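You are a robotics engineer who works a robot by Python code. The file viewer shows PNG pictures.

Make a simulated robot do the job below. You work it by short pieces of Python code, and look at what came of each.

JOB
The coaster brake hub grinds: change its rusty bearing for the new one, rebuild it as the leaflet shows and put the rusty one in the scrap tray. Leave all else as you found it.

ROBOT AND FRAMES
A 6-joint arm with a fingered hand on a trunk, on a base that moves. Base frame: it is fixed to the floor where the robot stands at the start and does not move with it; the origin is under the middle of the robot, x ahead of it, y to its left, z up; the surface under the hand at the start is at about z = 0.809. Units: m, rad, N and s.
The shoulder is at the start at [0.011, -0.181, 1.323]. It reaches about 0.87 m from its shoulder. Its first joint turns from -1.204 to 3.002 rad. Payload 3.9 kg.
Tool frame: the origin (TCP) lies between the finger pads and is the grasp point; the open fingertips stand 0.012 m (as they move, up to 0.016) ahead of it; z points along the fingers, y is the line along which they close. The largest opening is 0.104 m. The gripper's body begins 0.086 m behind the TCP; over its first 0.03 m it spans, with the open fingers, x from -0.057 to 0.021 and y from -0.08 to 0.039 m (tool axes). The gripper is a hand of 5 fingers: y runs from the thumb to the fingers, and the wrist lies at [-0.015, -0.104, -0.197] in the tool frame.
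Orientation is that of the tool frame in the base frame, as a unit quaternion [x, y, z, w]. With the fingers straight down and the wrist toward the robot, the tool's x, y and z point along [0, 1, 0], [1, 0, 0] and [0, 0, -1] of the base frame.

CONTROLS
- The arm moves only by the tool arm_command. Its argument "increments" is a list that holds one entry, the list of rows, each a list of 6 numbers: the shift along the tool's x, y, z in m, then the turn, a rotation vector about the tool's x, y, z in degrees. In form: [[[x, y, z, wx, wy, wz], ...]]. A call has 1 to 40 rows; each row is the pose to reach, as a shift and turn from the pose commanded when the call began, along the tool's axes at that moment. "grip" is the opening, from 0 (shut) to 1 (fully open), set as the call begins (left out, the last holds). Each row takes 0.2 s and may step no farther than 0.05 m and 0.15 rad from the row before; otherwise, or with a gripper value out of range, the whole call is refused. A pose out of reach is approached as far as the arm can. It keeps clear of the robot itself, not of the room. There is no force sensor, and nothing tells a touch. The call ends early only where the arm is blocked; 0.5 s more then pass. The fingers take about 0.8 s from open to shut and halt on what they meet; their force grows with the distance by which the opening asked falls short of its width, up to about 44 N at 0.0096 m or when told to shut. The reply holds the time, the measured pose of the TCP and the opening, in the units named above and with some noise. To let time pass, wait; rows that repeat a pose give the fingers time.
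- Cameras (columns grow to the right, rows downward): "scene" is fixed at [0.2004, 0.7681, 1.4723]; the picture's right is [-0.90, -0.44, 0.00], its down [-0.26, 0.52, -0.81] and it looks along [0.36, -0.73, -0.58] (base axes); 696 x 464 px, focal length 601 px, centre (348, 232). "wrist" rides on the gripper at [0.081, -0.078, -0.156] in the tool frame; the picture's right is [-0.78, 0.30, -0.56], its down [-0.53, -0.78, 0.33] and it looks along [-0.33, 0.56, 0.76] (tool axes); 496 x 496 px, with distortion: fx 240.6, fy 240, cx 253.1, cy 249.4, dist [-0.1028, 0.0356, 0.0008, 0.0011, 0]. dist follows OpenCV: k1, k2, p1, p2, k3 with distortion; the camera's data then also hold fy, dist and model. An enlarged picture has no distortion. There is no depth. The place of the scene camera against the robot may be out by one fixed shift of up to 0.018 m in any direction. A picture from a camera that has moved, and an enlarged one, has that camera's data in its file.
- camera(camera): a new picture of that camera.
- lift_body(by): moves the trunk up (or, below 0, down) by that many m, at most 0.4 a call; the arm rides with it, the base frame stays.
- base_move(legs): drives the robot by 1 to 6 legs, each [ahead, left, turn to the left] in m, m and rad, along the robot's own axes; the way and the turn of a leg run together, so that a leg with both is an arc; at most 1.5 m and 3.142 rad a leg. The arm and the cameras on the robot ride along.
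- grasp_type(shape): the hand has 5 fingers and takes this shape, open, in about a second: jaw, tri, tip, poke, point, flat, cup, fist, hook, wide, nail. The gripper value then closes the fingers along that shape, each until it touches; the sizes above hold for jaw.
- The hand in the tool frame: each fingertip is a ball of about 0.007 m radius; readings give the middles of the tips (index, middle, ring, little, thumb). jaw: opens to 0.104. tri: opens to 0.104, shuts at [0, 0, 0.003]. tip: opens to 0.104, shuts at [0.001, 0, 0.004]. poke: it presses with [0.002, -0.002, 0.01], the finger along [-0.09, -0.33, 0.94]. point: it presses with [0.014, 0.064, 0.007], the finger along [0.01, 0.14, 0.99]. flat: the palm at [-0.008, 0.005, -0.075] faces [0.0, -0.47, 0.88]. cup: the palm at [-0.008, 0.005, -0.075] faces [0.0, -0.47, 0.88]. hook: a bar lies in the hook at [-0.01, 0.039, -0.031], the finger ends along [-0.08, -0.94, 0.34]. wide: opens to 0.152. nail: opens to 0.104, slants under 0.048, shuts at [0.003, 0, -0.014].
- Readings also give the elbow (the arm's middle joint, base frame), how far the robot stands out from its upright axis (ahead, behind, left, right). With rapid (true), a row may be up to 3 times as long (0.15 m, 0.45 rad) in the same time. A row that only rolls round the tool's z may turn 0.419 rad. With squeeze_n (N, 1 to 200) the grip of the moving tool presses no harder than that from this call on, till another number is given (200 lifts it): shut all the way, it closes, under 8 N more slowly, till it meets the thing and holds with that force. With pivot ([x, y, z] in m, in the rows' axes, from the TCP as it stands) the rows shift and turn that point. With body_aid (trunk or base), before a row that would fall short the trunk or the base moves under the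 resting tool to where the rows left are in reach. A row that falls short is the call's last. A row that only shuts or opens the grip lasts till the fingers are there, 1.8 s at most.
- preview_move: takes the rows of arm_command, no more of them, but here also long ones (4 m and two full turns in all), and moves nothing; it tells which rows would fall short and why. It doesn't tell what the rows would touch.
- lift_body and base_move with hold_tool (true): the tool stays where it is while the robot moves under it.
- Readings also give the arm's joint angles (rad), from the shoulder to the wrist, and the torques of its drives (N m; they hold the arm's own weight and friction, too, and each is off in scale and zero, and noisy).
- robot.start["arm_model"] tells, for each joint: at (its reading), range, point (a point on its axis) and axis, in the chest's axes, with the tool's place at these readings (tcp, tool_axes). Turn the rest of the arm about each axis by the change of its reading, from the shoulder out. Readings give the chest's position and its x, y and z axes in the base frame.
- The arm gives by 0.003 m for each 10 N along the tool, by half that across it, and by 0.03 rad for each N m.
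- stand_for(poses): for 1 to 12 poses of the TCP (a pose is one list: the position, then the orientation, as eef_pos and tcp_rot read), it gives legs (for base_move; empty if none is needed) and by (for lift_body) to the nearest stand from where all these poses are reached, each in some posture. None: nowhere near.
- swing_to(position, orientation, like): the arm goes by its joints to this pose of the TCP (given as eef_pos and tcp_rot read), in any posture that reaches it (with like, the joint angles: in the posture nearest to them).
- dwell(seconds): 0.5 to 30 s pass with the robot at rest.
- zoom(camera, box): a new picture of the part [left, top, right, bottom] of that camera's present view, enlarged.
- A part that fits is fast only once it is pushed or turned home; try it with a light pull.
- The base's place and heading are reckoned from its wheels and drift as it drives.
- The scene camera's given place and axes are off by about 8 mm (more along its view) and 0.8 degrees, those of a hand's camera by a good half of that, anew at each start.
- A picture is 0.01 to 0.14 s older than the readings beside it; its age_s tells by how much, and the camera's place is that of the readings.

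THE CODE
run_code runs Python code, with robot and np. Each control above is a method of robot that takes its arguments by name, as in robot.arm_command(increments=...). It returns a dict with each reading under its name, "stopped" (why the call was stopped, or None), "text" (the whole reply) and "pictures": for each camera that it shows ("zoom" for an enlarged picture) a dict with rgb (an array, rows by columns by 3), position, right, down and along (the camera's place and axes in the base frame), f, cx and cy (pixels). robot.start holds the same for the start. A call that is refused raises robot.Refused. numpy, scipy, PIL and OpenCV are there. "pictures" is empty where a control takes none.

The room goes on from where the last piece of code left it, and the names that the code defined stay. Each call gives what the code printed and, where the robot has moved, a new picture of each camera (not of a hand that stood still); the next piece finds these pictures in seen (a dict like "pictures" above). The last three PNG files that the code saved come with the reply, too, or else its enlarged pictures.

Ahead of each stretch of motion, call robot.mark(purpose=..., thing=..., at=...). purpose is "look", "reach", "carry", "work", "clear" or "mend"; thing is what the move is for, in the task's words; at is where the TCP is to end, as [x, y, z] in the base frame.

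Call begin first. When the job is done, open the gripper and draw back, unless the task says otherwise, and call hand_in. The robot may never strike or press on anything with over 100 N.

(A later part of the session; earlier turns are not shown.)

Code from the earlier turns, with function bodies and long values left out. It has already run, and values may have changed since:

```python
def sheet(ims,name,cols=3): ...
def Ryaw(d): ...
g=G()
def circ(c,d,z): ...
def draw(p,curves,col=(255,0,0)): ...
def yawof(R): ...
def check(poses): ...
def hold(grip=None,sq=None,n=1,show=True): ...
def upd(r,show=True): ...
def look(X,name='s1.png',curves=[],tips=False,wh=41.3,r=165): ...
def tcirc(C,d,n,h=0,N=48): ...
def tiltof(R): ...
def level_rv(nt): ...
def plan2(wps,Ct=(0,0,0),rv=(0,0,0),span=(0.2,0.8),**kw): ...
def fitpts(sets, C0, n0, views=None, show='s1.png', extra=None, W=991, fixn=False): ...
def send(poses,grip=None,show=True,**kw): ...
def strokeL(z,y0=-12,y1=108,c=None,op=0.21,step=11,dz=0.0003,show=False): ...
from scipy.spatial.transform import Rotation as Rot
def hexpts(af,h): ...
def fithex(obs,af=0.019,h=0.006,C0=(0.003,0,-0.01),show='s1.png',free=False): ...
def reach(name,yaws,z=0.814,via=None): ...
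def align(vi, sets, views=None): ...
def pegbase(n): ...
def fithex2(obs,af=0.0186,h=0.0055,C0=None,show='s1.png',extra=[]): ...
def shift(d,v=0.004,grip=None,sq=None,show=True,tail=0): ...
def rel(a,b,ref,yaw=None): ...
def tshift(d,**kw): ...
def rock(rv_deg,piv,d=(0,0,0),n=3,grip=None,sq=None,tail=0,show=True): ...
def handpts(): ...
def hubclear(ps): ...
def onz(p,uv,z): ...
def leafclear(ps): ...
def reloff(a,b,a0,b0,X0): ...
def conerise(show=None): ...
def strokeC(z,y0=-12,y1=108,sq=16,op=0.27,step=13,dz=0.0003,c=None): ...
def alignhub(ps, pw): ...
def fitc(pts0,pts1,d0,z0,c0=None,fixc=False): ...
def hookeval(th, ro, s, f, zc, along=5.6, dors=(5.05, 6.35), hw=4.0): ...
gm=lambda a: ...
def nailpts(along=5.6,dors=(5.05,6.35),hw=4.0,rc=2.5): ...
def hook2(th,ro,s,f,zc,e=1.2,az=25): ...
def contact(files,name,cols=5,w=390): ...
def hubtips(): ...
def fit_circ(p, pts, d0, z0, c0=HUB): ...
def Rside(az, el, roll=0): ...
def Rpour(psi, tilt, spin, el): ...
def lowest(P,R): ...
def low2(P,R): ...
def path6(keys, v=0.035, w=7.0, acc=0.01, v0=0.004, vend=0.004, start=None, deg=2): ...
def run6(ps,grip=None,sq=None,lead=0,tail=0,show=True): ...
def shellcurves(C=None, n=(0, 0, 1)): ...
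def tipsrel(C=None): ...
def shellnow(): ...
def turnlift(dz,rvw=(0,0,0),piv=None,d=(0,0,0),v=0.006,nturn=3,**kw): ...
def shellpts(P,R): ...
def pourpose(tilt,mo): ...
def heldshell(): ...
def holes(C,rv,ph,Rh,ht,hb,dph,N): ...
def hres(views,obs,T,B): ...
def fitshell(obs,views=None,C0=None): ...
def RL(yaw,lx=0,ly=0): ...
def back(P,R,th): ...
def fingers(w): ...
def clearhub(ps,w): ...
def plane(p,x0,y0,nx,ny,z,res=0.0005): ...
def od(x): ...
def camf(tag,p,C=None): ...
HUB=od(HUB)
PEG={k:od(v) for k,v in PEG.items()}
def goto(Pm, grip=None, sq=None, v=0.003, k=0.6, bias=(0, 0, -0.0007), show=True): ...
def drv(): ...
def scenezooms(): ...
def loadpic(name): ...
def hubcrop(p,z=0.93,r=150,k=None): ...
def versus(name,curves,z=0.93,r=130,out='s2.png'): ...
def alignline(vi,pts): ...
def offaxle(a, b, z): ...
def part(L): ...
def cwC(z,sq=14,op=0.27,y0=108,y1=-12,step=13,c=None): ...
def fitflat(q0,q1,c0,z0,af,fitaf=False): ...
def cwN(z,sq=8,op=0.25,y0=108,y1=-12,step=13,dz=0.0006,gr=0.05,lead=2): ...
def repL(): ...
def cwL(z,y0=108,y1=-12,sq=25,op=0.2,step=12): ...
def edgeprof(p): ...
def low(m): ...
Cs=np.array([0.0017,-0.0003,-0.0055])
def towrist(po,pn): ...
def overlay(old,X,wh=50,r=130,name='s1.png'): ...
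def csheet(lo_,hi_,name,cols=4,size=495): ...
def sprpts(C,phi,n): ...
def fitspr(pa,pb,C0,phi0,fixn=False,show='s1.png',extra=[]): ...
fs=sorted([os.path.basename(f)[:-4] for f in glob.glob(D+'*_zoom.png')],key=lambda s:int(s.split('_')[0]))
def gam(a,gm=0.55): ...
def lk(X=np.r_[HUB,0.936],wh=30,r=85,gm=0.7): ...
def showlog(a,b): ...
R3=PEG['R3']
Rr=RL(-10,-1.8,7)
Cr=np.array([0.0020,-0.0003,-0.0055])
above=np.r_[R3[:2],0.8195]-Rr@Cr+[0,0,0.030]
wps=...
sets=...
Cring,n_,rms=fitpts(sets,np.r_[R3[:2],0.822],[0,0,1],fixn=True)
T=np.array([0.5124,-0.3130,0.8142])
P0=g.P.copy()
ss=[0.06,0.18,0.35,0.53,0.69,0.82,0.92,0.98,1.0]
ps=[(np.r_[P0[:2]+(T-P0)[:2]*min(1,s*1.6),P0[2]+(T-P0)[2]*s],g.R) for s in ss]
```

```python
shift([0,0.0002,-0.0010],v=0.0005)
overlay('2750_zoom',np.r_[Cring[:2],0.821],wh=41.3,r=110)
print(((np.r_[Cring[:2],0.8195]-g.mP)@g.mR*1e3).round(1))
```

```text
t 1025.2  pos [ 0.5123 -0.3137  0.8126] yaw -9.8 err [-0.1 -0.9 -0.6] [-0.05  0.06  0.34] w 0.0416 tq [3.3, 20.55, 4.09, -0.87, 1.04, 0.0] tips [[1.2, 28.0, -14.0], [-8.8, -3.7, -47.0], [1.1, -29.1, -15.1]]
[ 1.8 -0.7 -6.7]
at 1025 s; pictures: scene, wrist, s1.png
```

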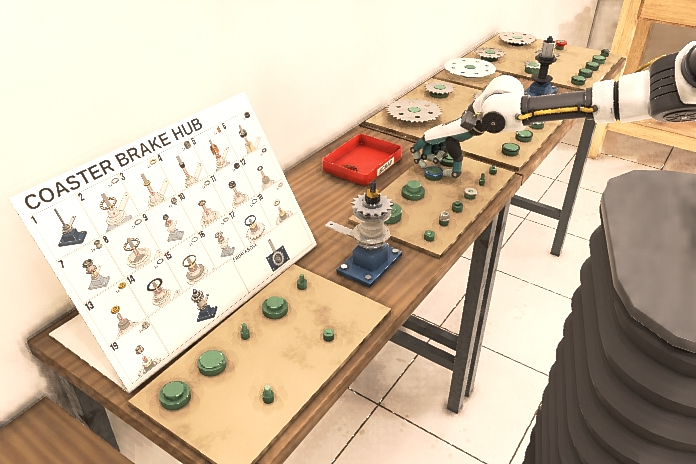

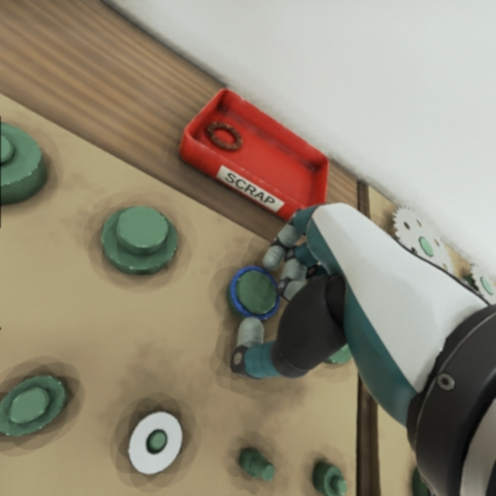

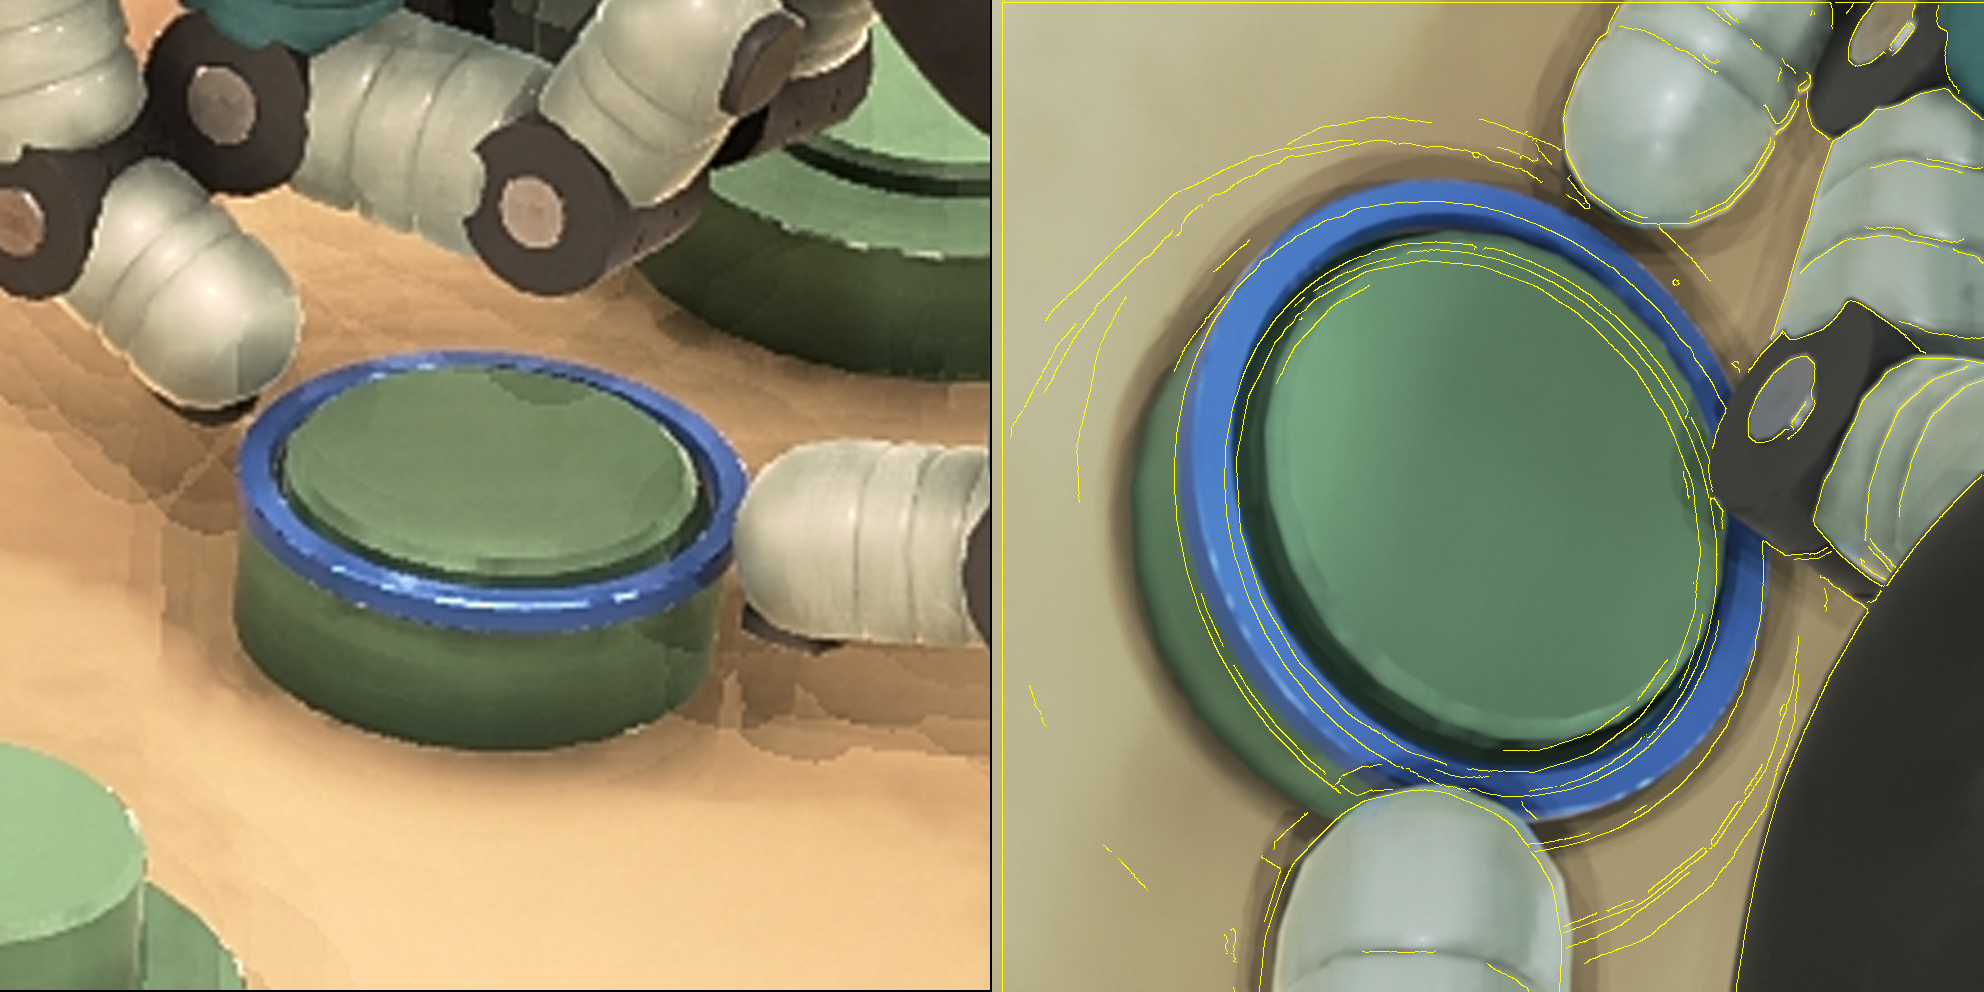

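```python
hold(0,5)
look(np.r_[Cring[:2],0.821],'s1.png',wh=41.3,r=110)
```

```text
t 1026.4  pos [ 0.5101 -0.3147  0.8126] yaw -9.8 err [-2.3 -1.9 -0.6] [-0.04 -0.05  0.32] w 0.0352 tq [2.41, 20.37, 4.01, -0.59, 0.8, -0.14] tips [[1.9, 24.0, -14.1], [-9.0, -4.3, -52.0], [2.7, -25.9, -14.4]]
at 1026 s; pictures: scene, wrist, s1.png
```

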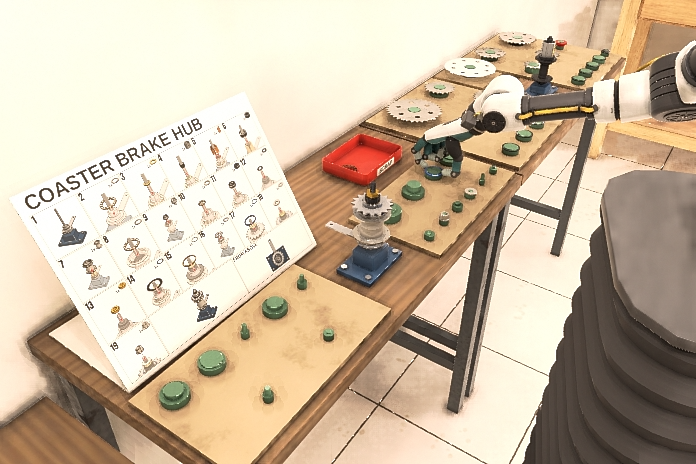

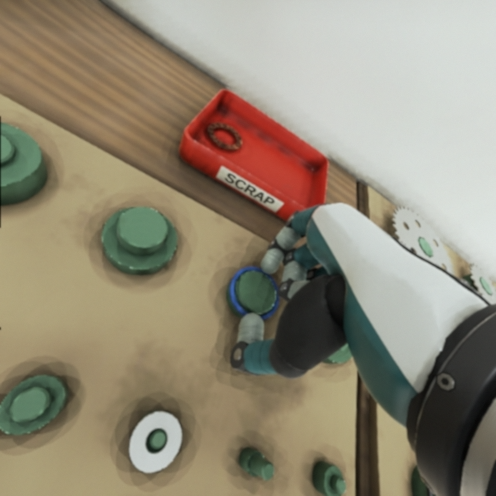

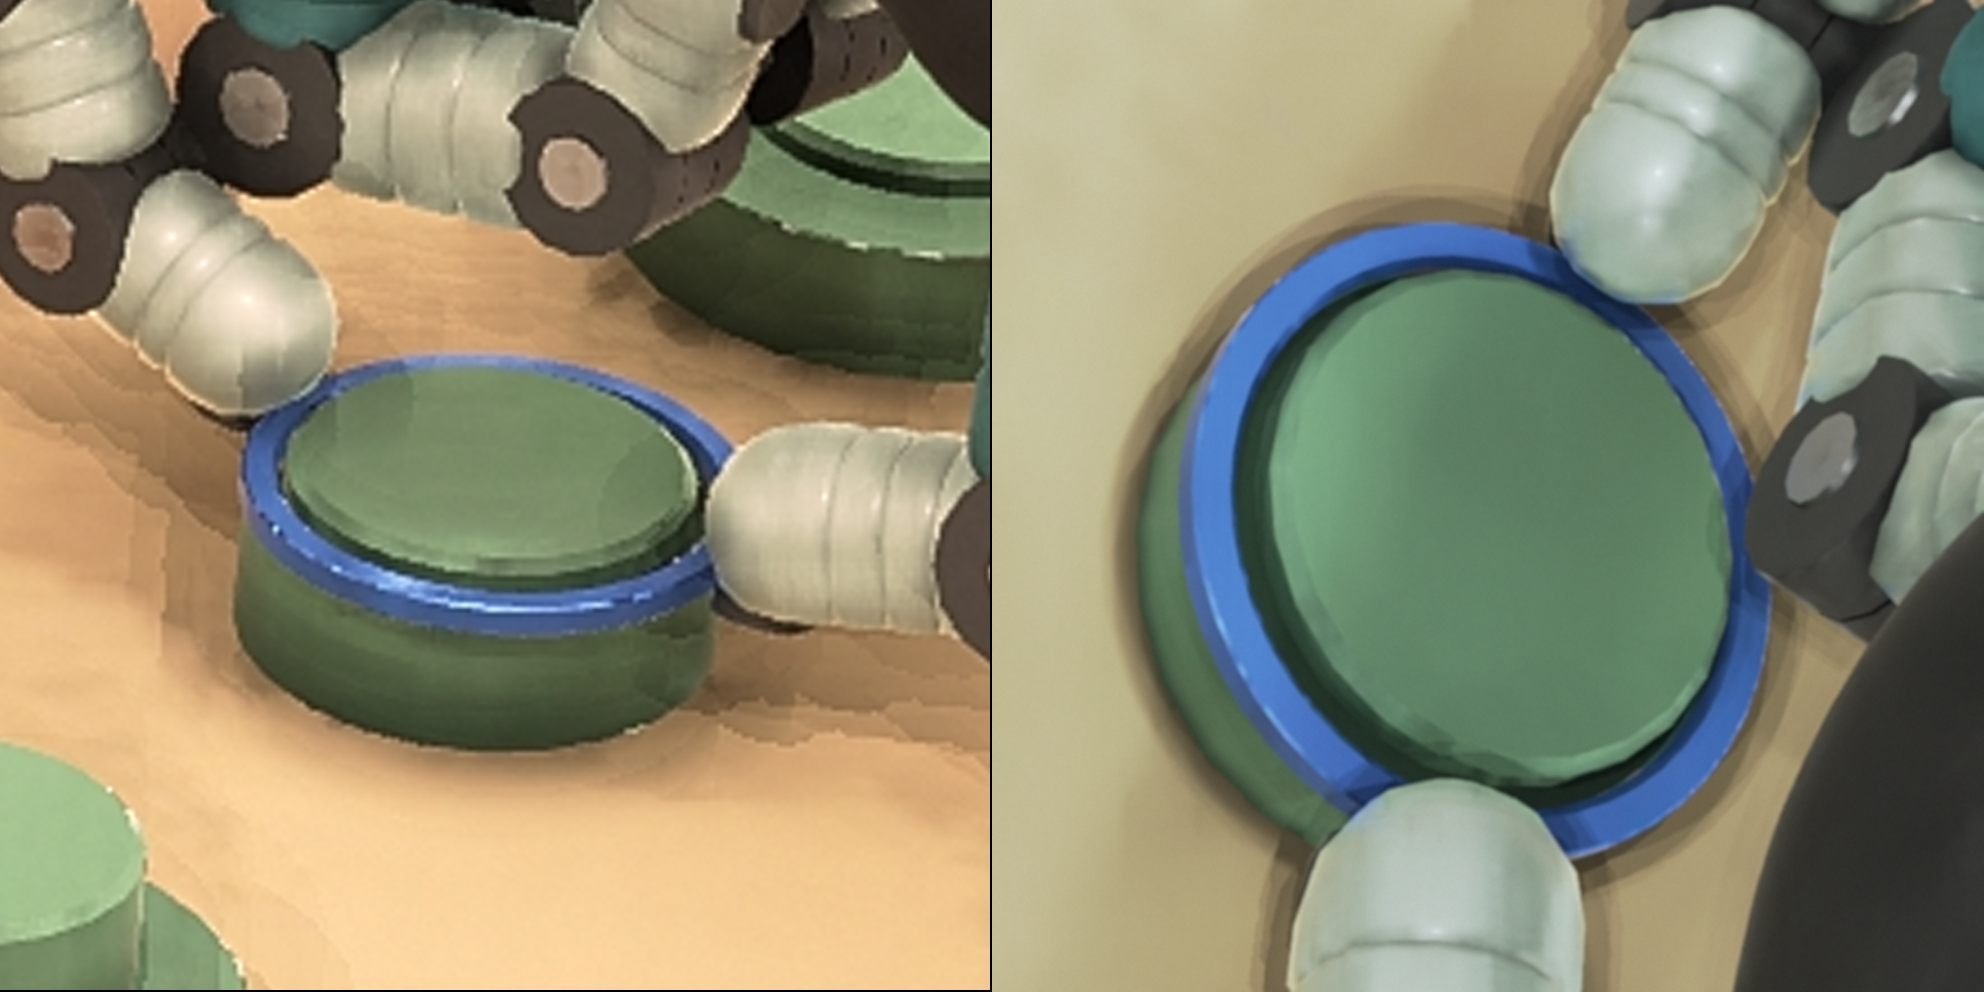

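```python
robot.mark(purpose='carry',thing='snap ring 17',at=[round(float(x),4) for x in np.r_[HUB,0.925]])
P0=g.P.copy()
ps=[(P0+np.array(d)*1e-3,g.R) for d in [(0.4,0,1),(0.6,0,2.8),(0.6,0,5.5),(0.6,0,8.5),(0.6,0,11),(0.6,0,12)]]
send(ps)
look(np.r_[Cring[:2],0.833],'s1.png',wh=41.3,r=110)
```

```text
t 1028.0  pos [ 0.5111 -0.3131  0.8256] yaw -9.8 err [-1.9 -0.3  0.4] [-0.18  0.03  0.27] w 0.0341 tq [3.1, 20.56, 3.74, -0.73, 0.9, -0.15] tips [[1.4, 23.6, -12.7], [-9.4, -3.6, -57.2], [2.7, -25.9, -14.4]]
at 1028 s; pictures: scene, wrist, s1.png
```

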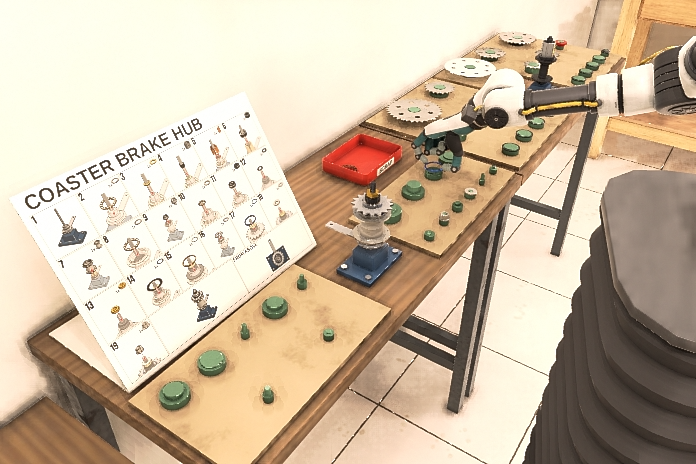

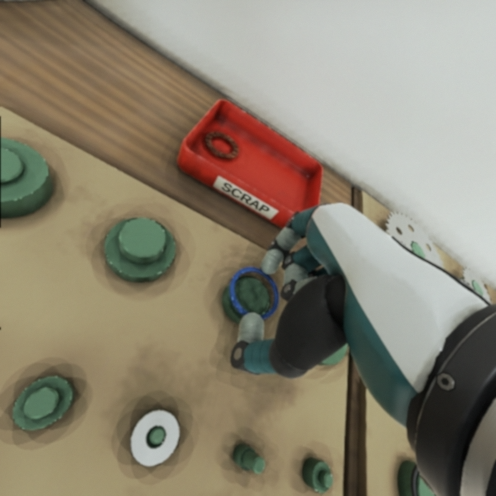

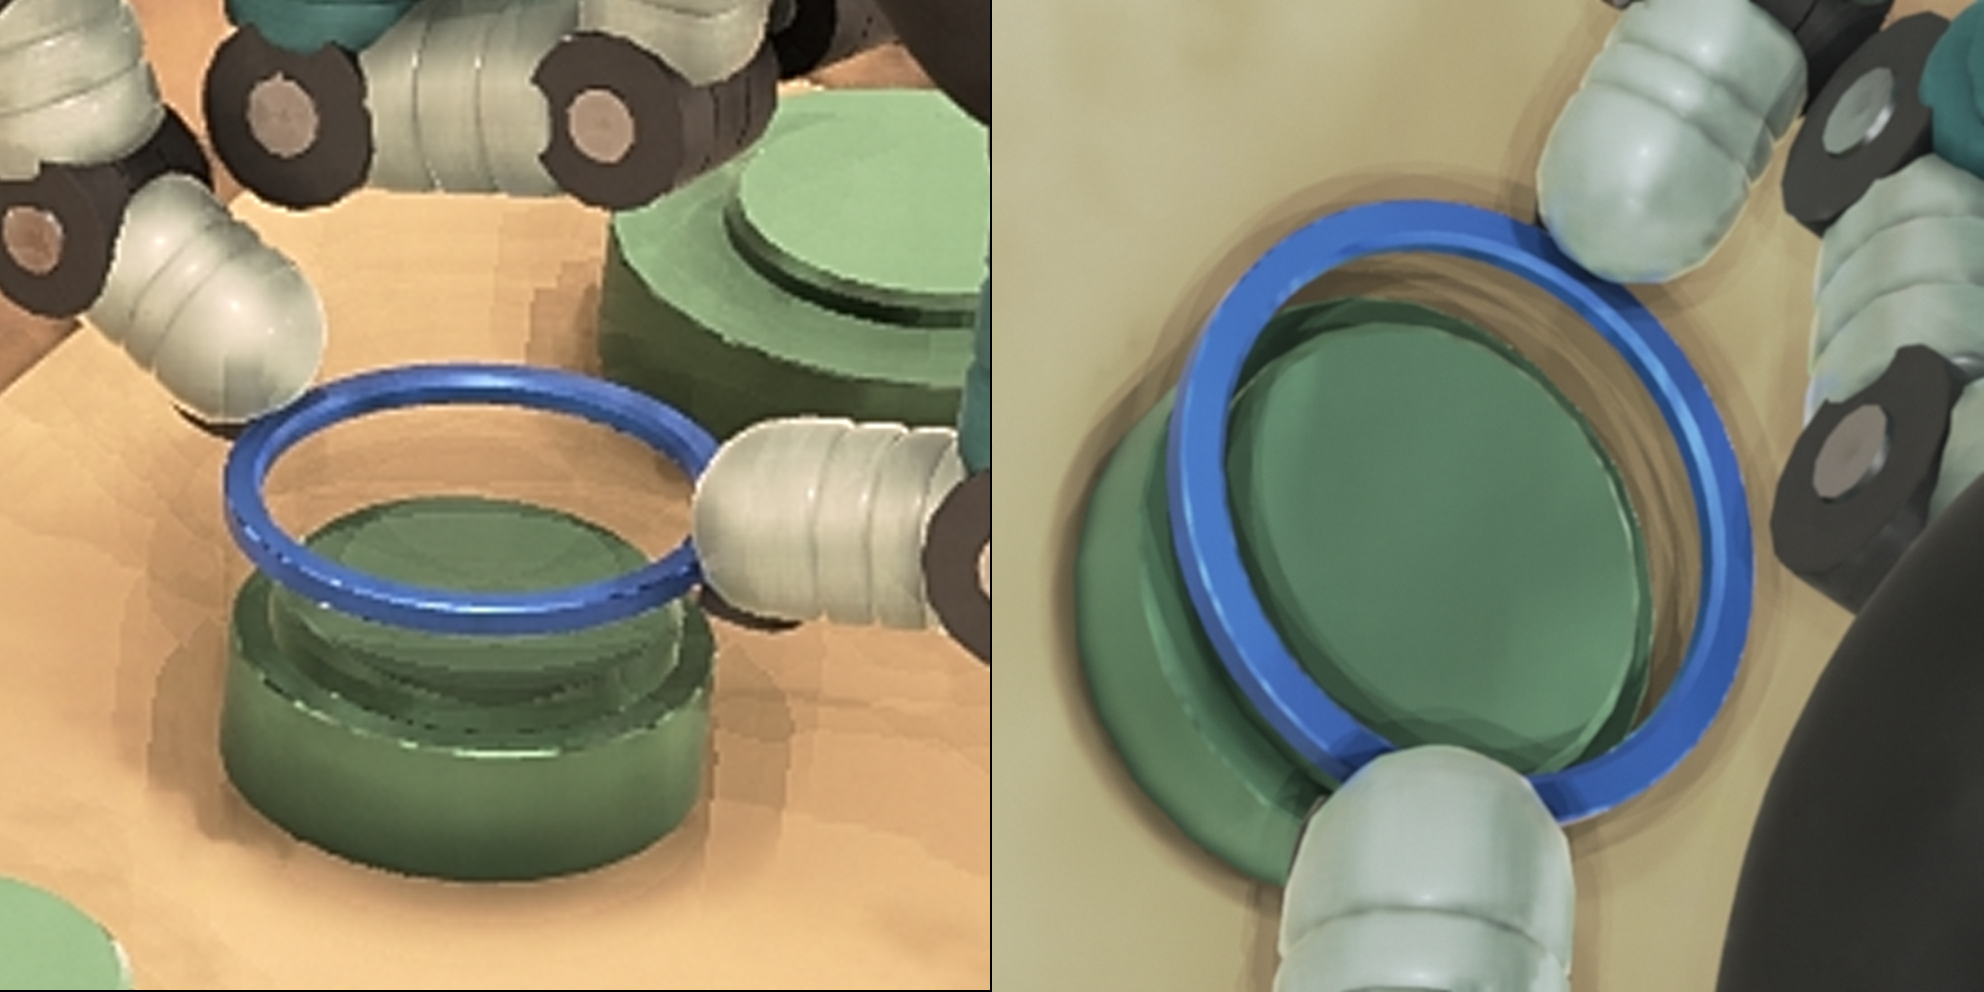

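```python
sets=[(0,0.041,0,[(224,480),(300,390),(380,369),(470,363),(600,379),(690,420)]),
(0,0.041,-0.0027,[(240,550),(330,605),(420,628),(520,635),(620,620),(690,590)]),
(0,0.035,-0.0027,[(330,425),(400,406),(480,401),(570,409),(650,440)]),
(0,0.035,0,[(300,545),(390,583),(480,595),(580,590),(660,560)]),
(1,0.041,0,[(1420,199),(1520,216),(1680,340),(1740,480),(1752,580),(1720,710),(1650,788),(1300,228)]),
(1,0.041,-0.0027,[(1168,480),(1190,600),(1240,690),(1310,760),(1180,380)]),
(1,0.035,0,[(1225,450),(1250,345),(1300,280),(1240,560),(1290,660),(1360,725)]),
(1,0.035,-0.0027,[(1420,252),(1520,272),(1620,350),(1690,470),(1703,570),(1680,680)])]
Cr1,nr1,rms=fitpts(sets,np.r_[Cring[:2],0.834],[0,0,1])
Ctr=(Cr1-g.mP)@g.mR;ntr=nr1@g.mR
print(Cr1,nr1,rms,(Ctr*1e3).round(1),ntr,np.degrees(level_rv(ntr)))
```

```text
[ 0.5108 -0.3115  0.8347] [0.0413 0.013  0.9991] 0.5721375266040757 [ 2.6 -0.2 -8.8] [ 0.1382  0.0698 -0.9879] [-4.0133  7.9512  0.    ]
at 1028 s; pictures: s1.png
```

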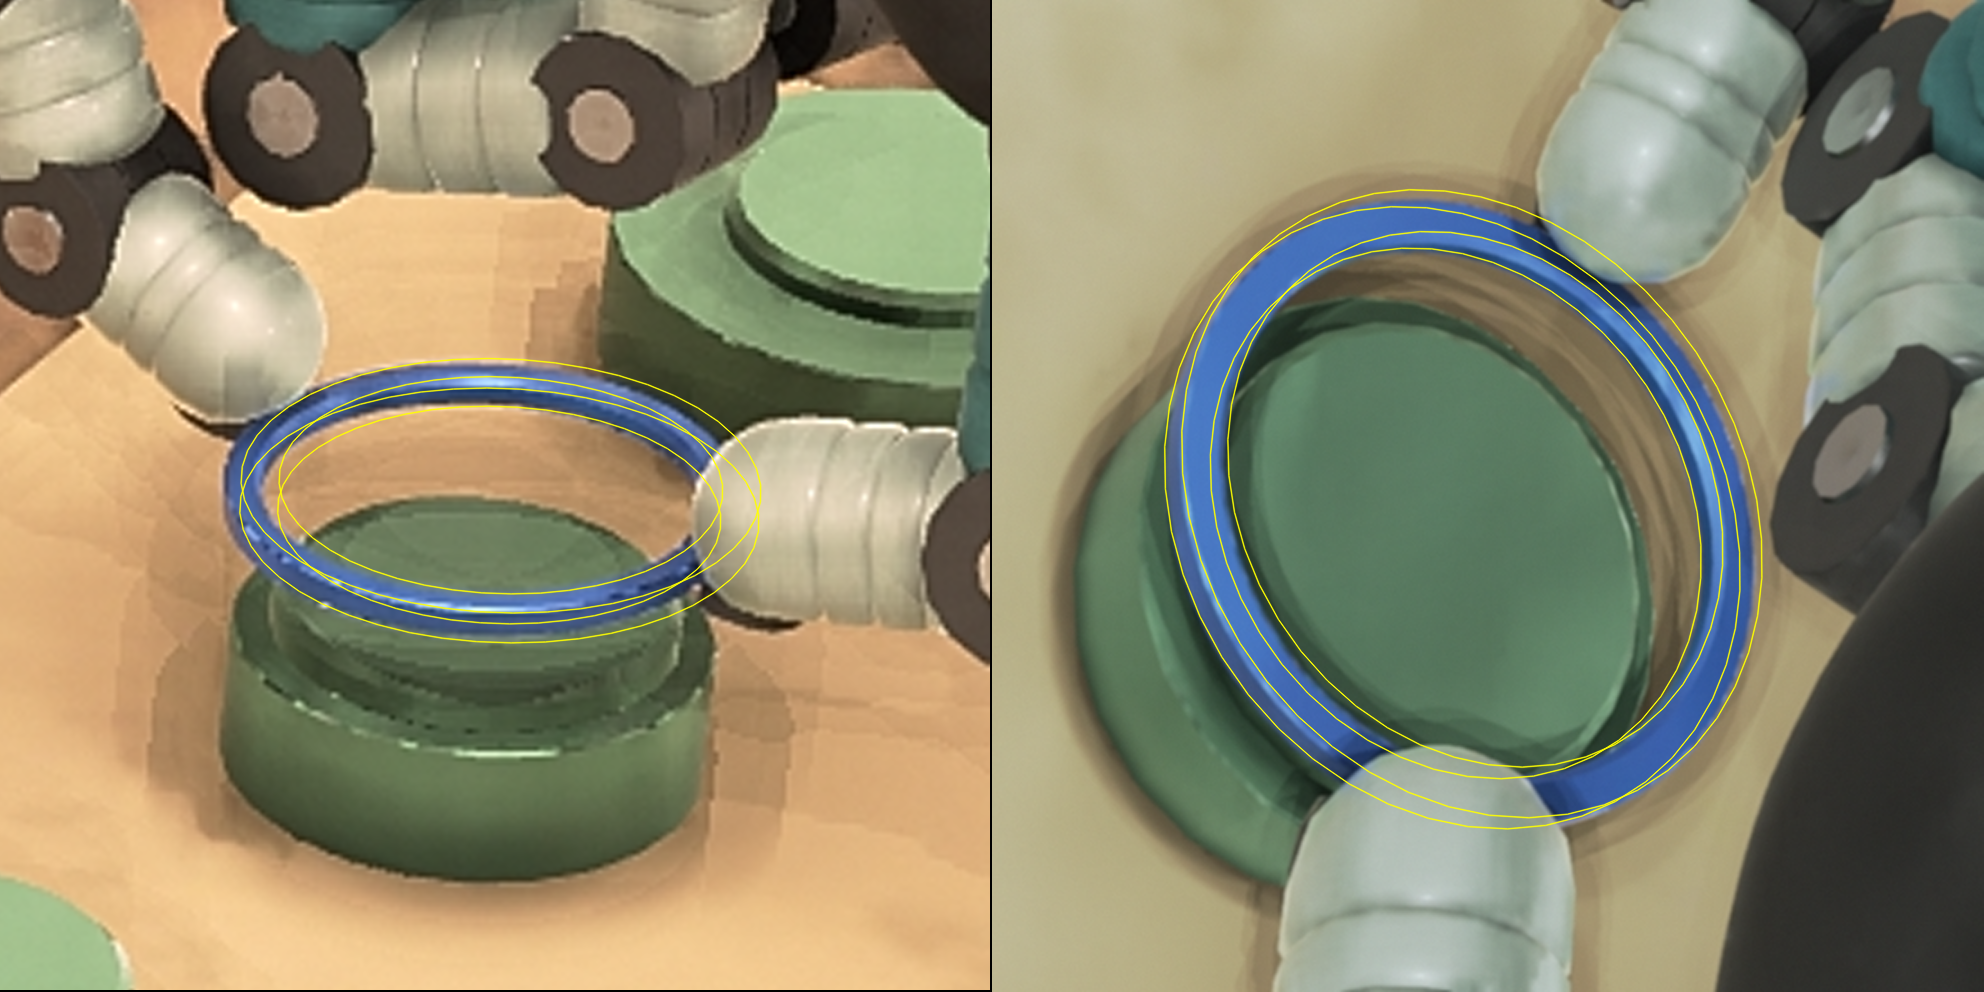

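```python
Csp=np.array([0.5149,0.015,0.9241])+RL(55,-1.9,7.1)@Cs;print('spacer cmd centre',Csp)
Ct=np.array([0.0022,-0.0004,-0.0086]);rv=np.radians([-3.6,7.8,0])
c0=g.P+g.R@Ct
tg=np.r_[Csp[:2],0.9405]
wps=[(0.524,-0.28,0.915,-10,0.025),(0.528,-0.075,1.003,18,0.03),(tg[0],tg[1],0.998,55,0.025),(tg[0],tg[1],tg[2],55,0.01)]
ps=plan2(wps,Ct,rv,span=(0.05,0.5),v=0.03,acc=0.005,blend=0.025,vend=0.002,v0=0.003)
print(len(ps),check(ps))
Cc=np.array([p[0]+p[1]@Ct for p in ps]);print(np.c_[np.linalg.norm(Cc[:,:2]-HUB,axis=1),Cc[:,2]].round(3).tolist()[-18:])
run6(ps)
lk(np.r_[HUB,0.940],wh=41.3,r=120,gm=0.85)
```

```text
spacer cmd centre [0.5138 0.0152 0.9298]
26 None
[[0.205, 0.954], [0.178, 0.965], [0.152, 0.977], [0.125, 0.988], [0.1, 0.998], [0.079, 1.002], [0.064, 1.001], [0.049, 1.001], [0.034, 1.0], [0.021, 0.999], [0.011, 0.998], [0.004, 0.992], [0.002, 0.982], [0.002, 0.973], [0.002, 0.963], [0.002, 0.953], [0.002, 0.945], [0.002, 0.94]]
t 1033.4  pos [0.5123 0.0137 0.9332] yaw 54.7 err [-2.9 -1.6  1.5] [ 0.15 -0.08 -0.05] w 0.0338 tq [6.93, 9.04, 6.64, -0.08, 0.9, -0.12] tips [[2.0, 24.0, -13.6], [-9.4, -3.6, -57.2], [2.7, -25.9, -14.4]]
at 1033 s; pictures: scene, wrist, s1.png
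```

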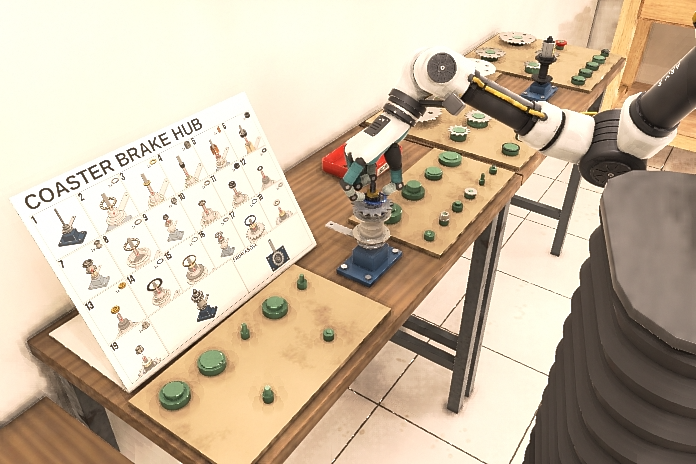

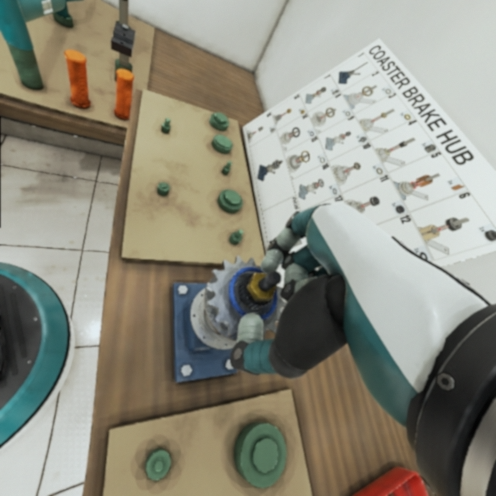

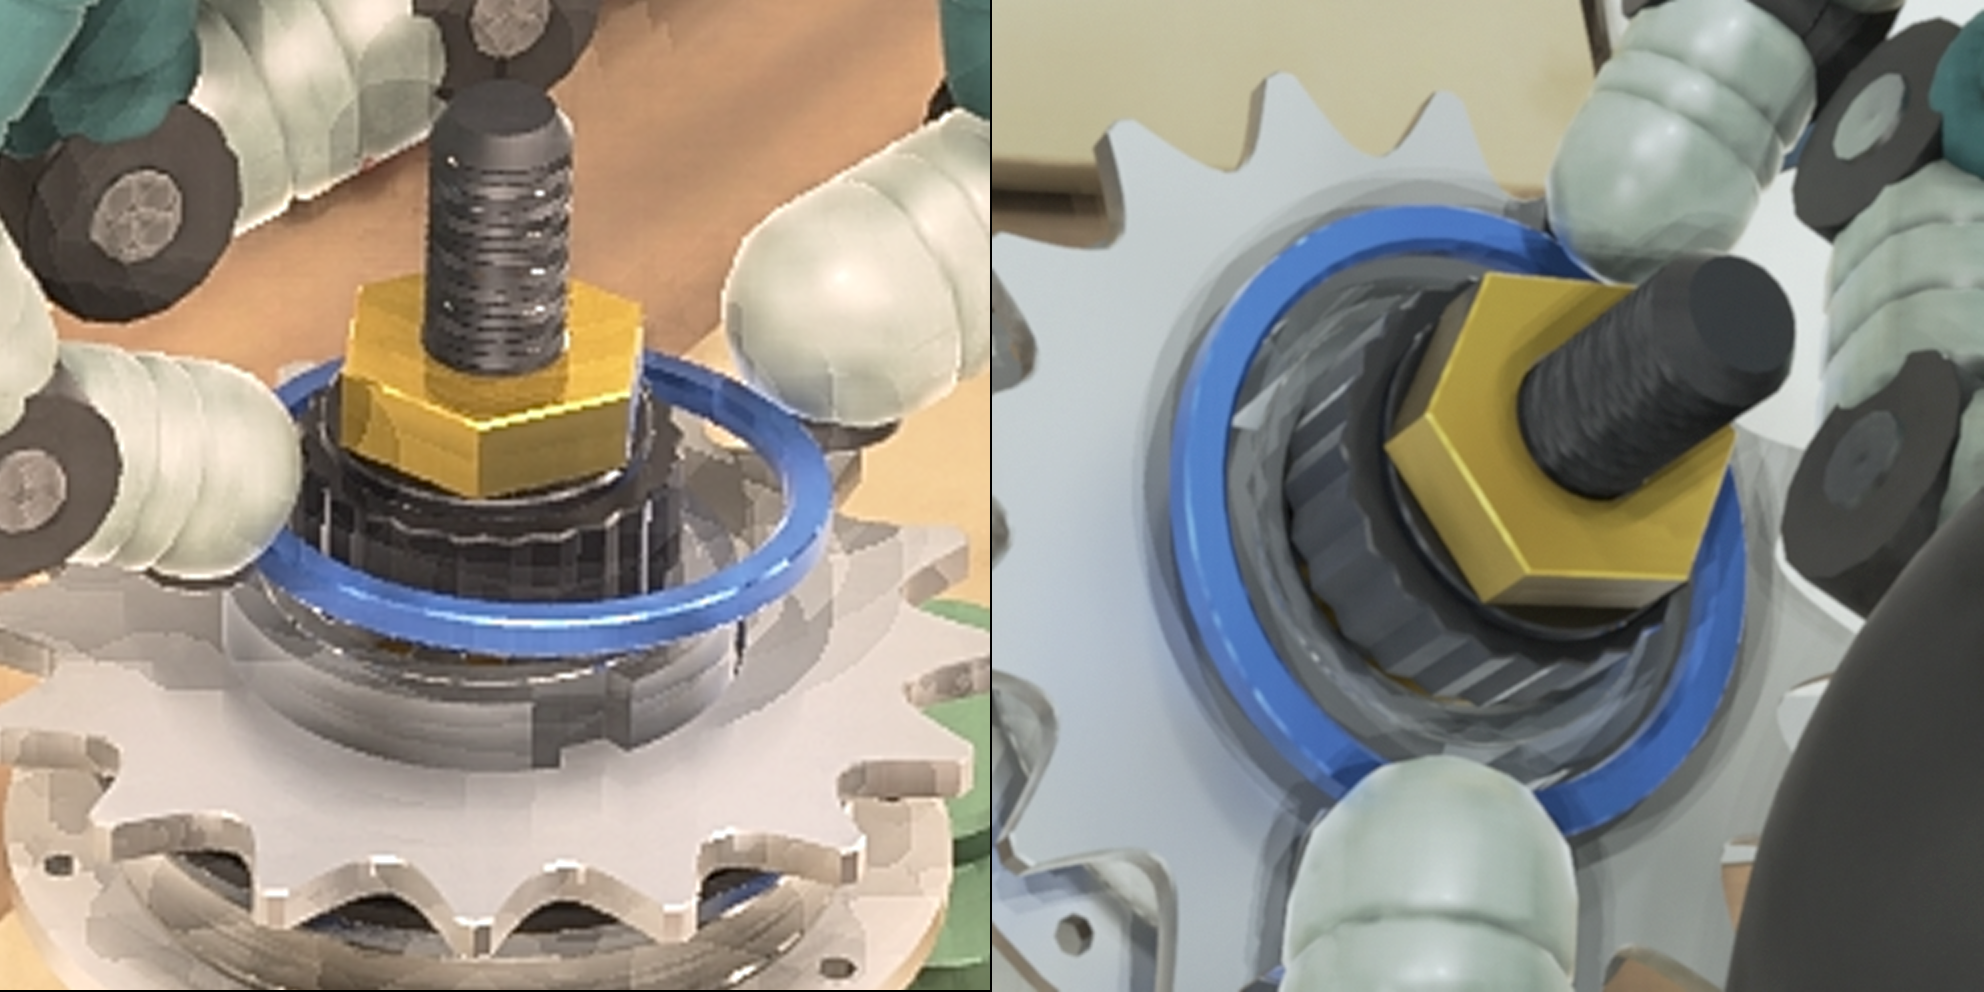

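```python
alignhub((502,106),(1741,314))
RO,RI,RT=0.0404,0.0352,0.0025
sets=[(0,RO,0,[(831,490),(815,440),(770,398),(700,364),(650,349),(325,367),(285,388)]),
(0,RO,-RT,[(260,578),(330,620),(420,645),(520,656),(620,652),(720,630),(795,588),(826,540)]),
(0,RI,0,[(275,532),(340,572),(430,596),(520,604),(620,600),(710,576),(775,530)]),
(0,RI,-RT,[(660,400),(720,422),(770,462)]),
(1,RO,0,[(1425,205),(1500,215),(1555,236),(1735,480),(1745,580),(1725,690),(1670,775),(1600,825)]),
(1,RO,-RT,[(1171,480),(1185,590),(1230,690),(1300,775),(1180,400)]),
(1,RI,0,[(1224,470),(1240,375),(1290,300),(1240,590),(1290,690),(1360,755)]),
(1,RI,-RT,[(1420,255),(1480,266),(1690,590),(1670,680),(1610,760)])]
Cr1,nr1,rms=fitpts(sets,np.r_[HUB,0.942],[0,0,1],extra=[(RO,0),(RO,-RT),(RI,0)])
print(Cr1,nr1,rms,'off',((Cr1[:2]-HUB)*1e3).round(2),((Cr1-g.mP)@g.mR*1e3).round(1),np.degrees(level_rv(nr1@g.mR)))
```

```text
shift [-7.5 -3.3]
shift [5.5 3.6]
[0.5094 0.0136 0.9413] [ 0.0265 -0.0579  0.998 ] 0.26720461817540586 off [-2.19 -1.19] [ 3.3 -1.2 -7.7] [-1.921   4.6653  0.    ]
at 1033 s; pictures: s1.png
```

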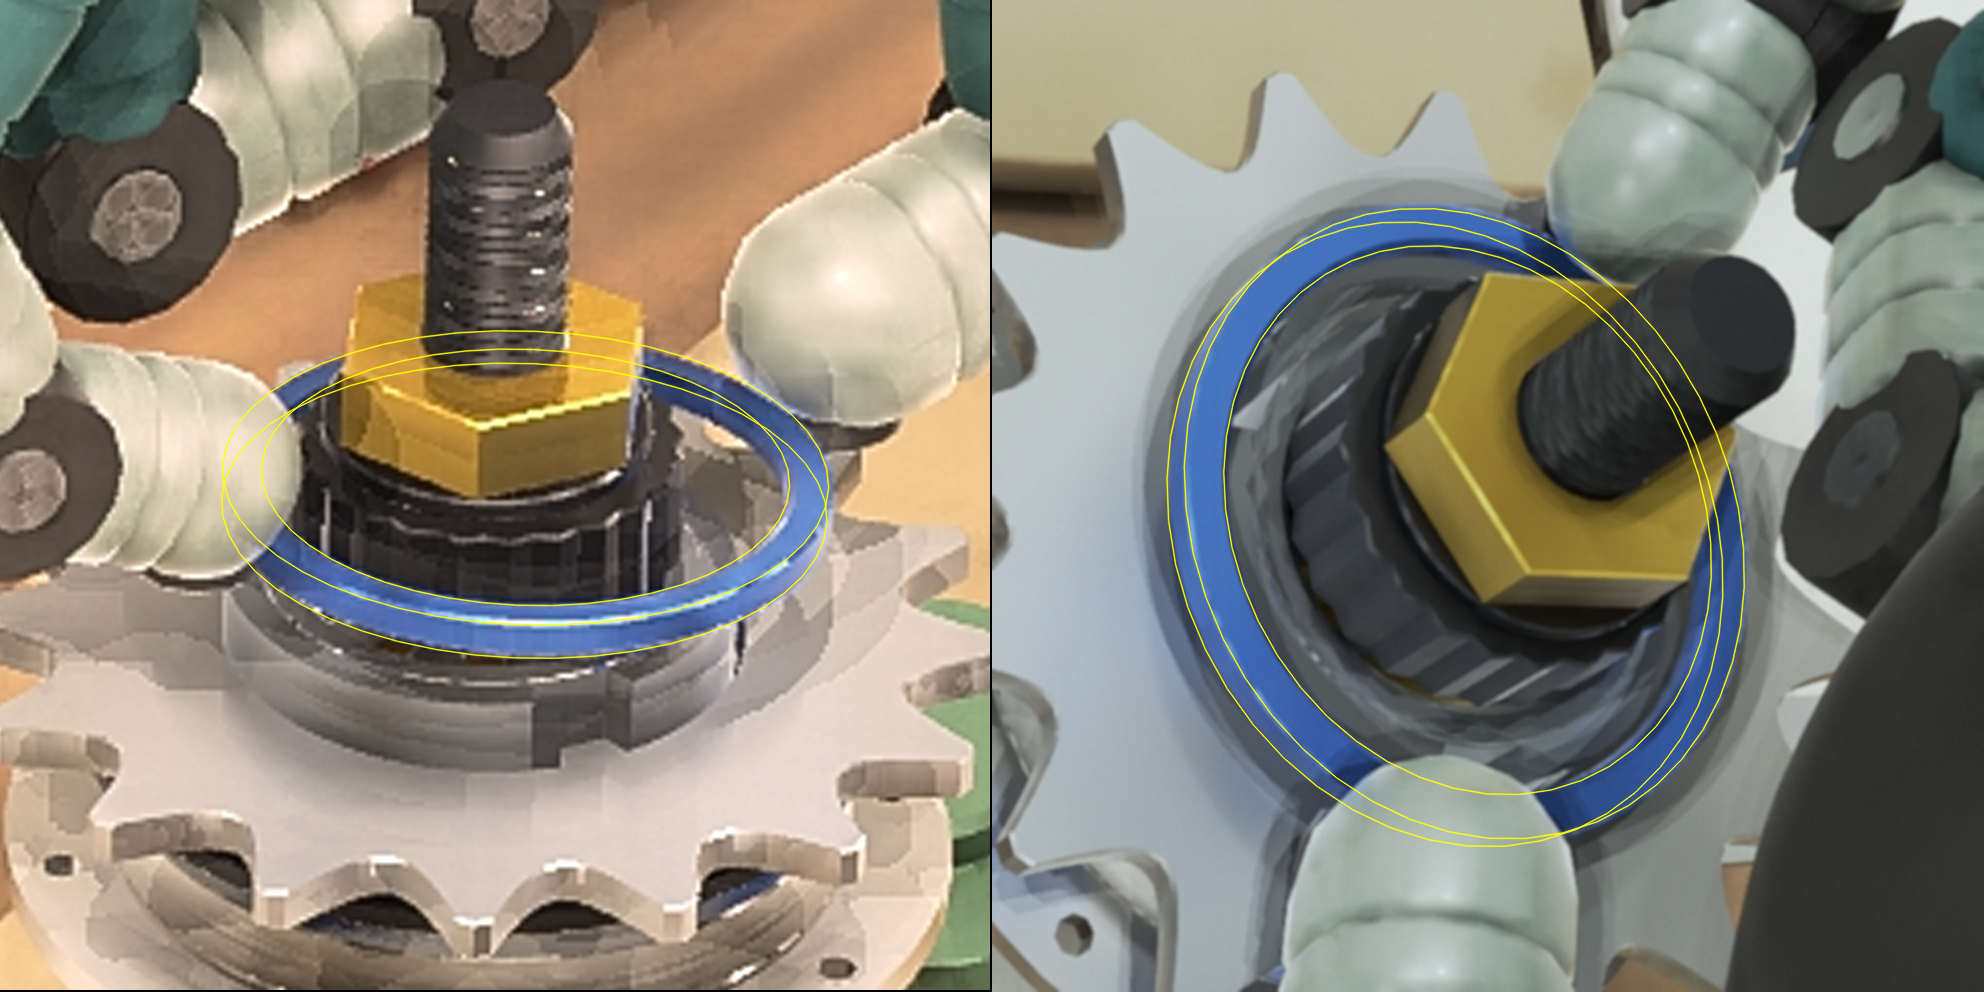

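```python
Ct=np.array([0.0027,-0.0008,-0.008])
def relean(d,lx,ly,Ct,n=4,grip=None,sq=None,yaw=None,show=True):
    c0=g.P+g.R@Ct;rv0=tiltof(g.R);rv1=np.radians([lx,ly,0]);y0=yawof(g.R);y1=y0 if yaw is None else yaw;ps=[]
    for t in np.arange(1,n+1)/n:
        s=0.5*t+0.5*(0.5-0.5*np.cos(np.pi*t));R=Ryaw(y0+(y1-y0)*s)@Rot.from_rotvec(rv0+(rv1-rv0)*s).as_matrix();ps.append((c0+np.array(d)*s-R@Ct,R))
    return send(ps,grip,show,**({'squeeze_n':sq} if sq else {}))
relean([0.0016,0.0003,-0.0022],-2.0,5.0,Ct,n=4)
lk(np.r_[HUB,0.937],wh=41.3,r=110,gm=0.85)
```

```text
t 1034.5  pos [0.5139 0.0152 0.9313] yaw 54.8 err [-3.  -0.1  1.7] [0.26 0.07 0.11] w 0.0338 tq [7.85, 8.33, 7.12, -0.15, 0.65, -0.1] tips [[2.0, 24.0, -13.6], [-9.4, -3.6, -57.2], [2.7, -25.9, -14.4]]
at 1034 s; pictures: scene, wrist, s1.png
```

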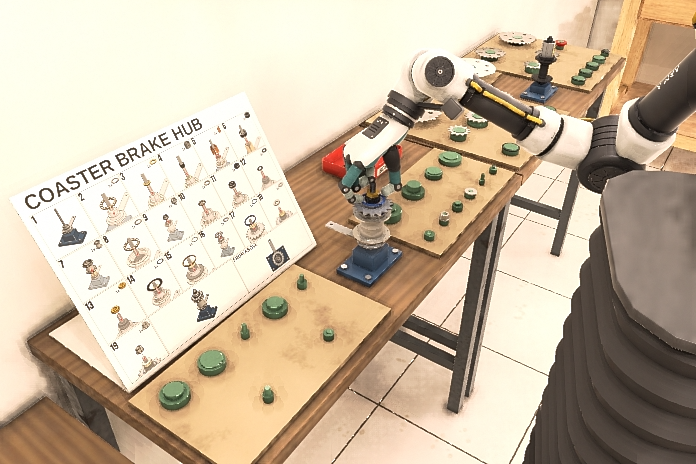

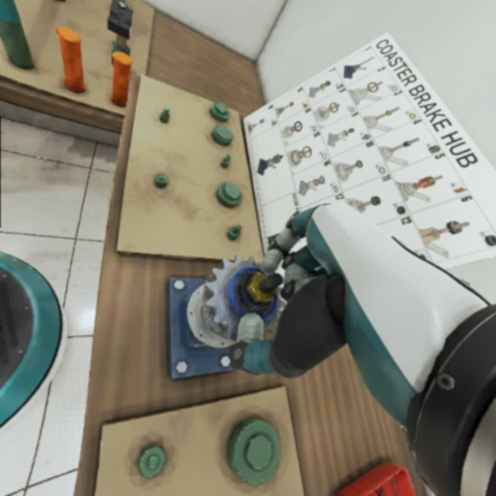

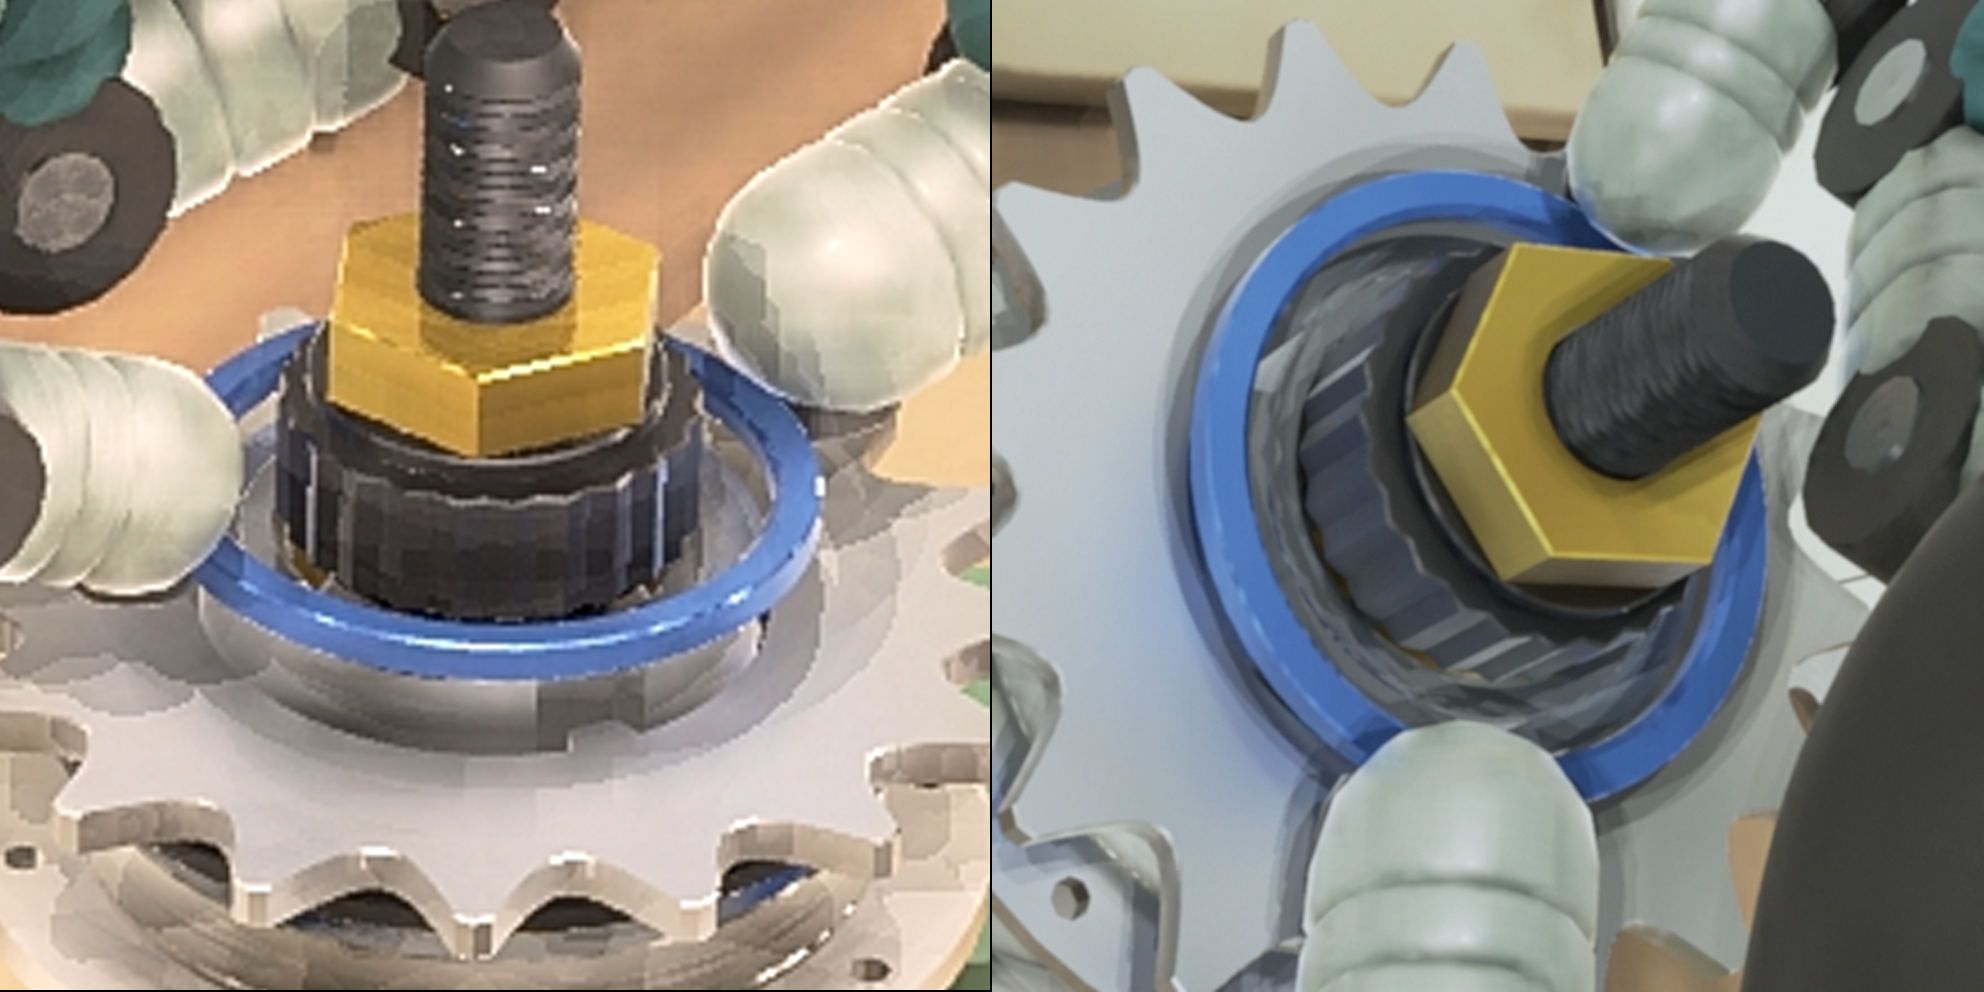

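```python
alignhub((503,34),(1779,296))
sets=[(0,RO,0,[(822,485),(805,430),(760,384),(700,350),(668,338),(315,322),(260,346),(215,375)]),
(0,RO,-RT,[(205,585),(280,632),(380,665),(500,679),(610,672),(710,642),(785,595),(817,540)]),
(0,RI,0,[(232,535),(300,580),(400,610),(500,620),(600,613),(700,580),(760,530)]),
(0,RI,-RT,[(705,420),(745,455),(275,392),(245,418)]),
(1,RO,0,[(1440,170),(1520,180),(1575,202),(1760,450),(1766,560),(1745,660),(1690,742),(1620,790)]),
(1,RO,-RT,[(1191,450),(1205,560),(1250,660),(1320,745),(1200,370)]),
(1,RI,0,[(1245,440),(1262,340),(1312,266),(1262,560),(1312,660),(1385,724)]),
(1,RI,-RT,[(1440,221),(1500,232),(1708,570),(1688,660),(1630,730)])]
Cr1,nr1,rms=fitpts(sets,np.r_[HUB,0.939],[0,0,1],extra=[(RO,0),(RO,-RT),(RI,0)],show=None)
print(Cr1,nr1,rms,'off',((Cr1[:2]-HUB)*1e3).round(2),((Cr1-g.mP)@g.mR*1e3).round(1),np.degrees(level_rv(nr1@g.mR)))
sheet([draw(v,[tcirc(Cr1,RI,nr1,0),circ(HUB,0.0346,0.934),circ(HUB,0.0346,0.9289),circ(HUB,0.0068,0.97),circ(HUB,0.0704,0.9289)],(255,0,0)) for v in g.views],'s1.png')
```

```text
shift [-9.4  1.1]
shift [ -2.8 -24.4]
[0.5118 0.0136 0.9382] [-0.0094 -0.035   0.9993] 0.20577475313845187 off [ 0.18 -1.15] [ 1.5 -2.2 -6.9] [-0.2145  4.495   0.    ]
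at 1034 s; pictures: s1.png
```

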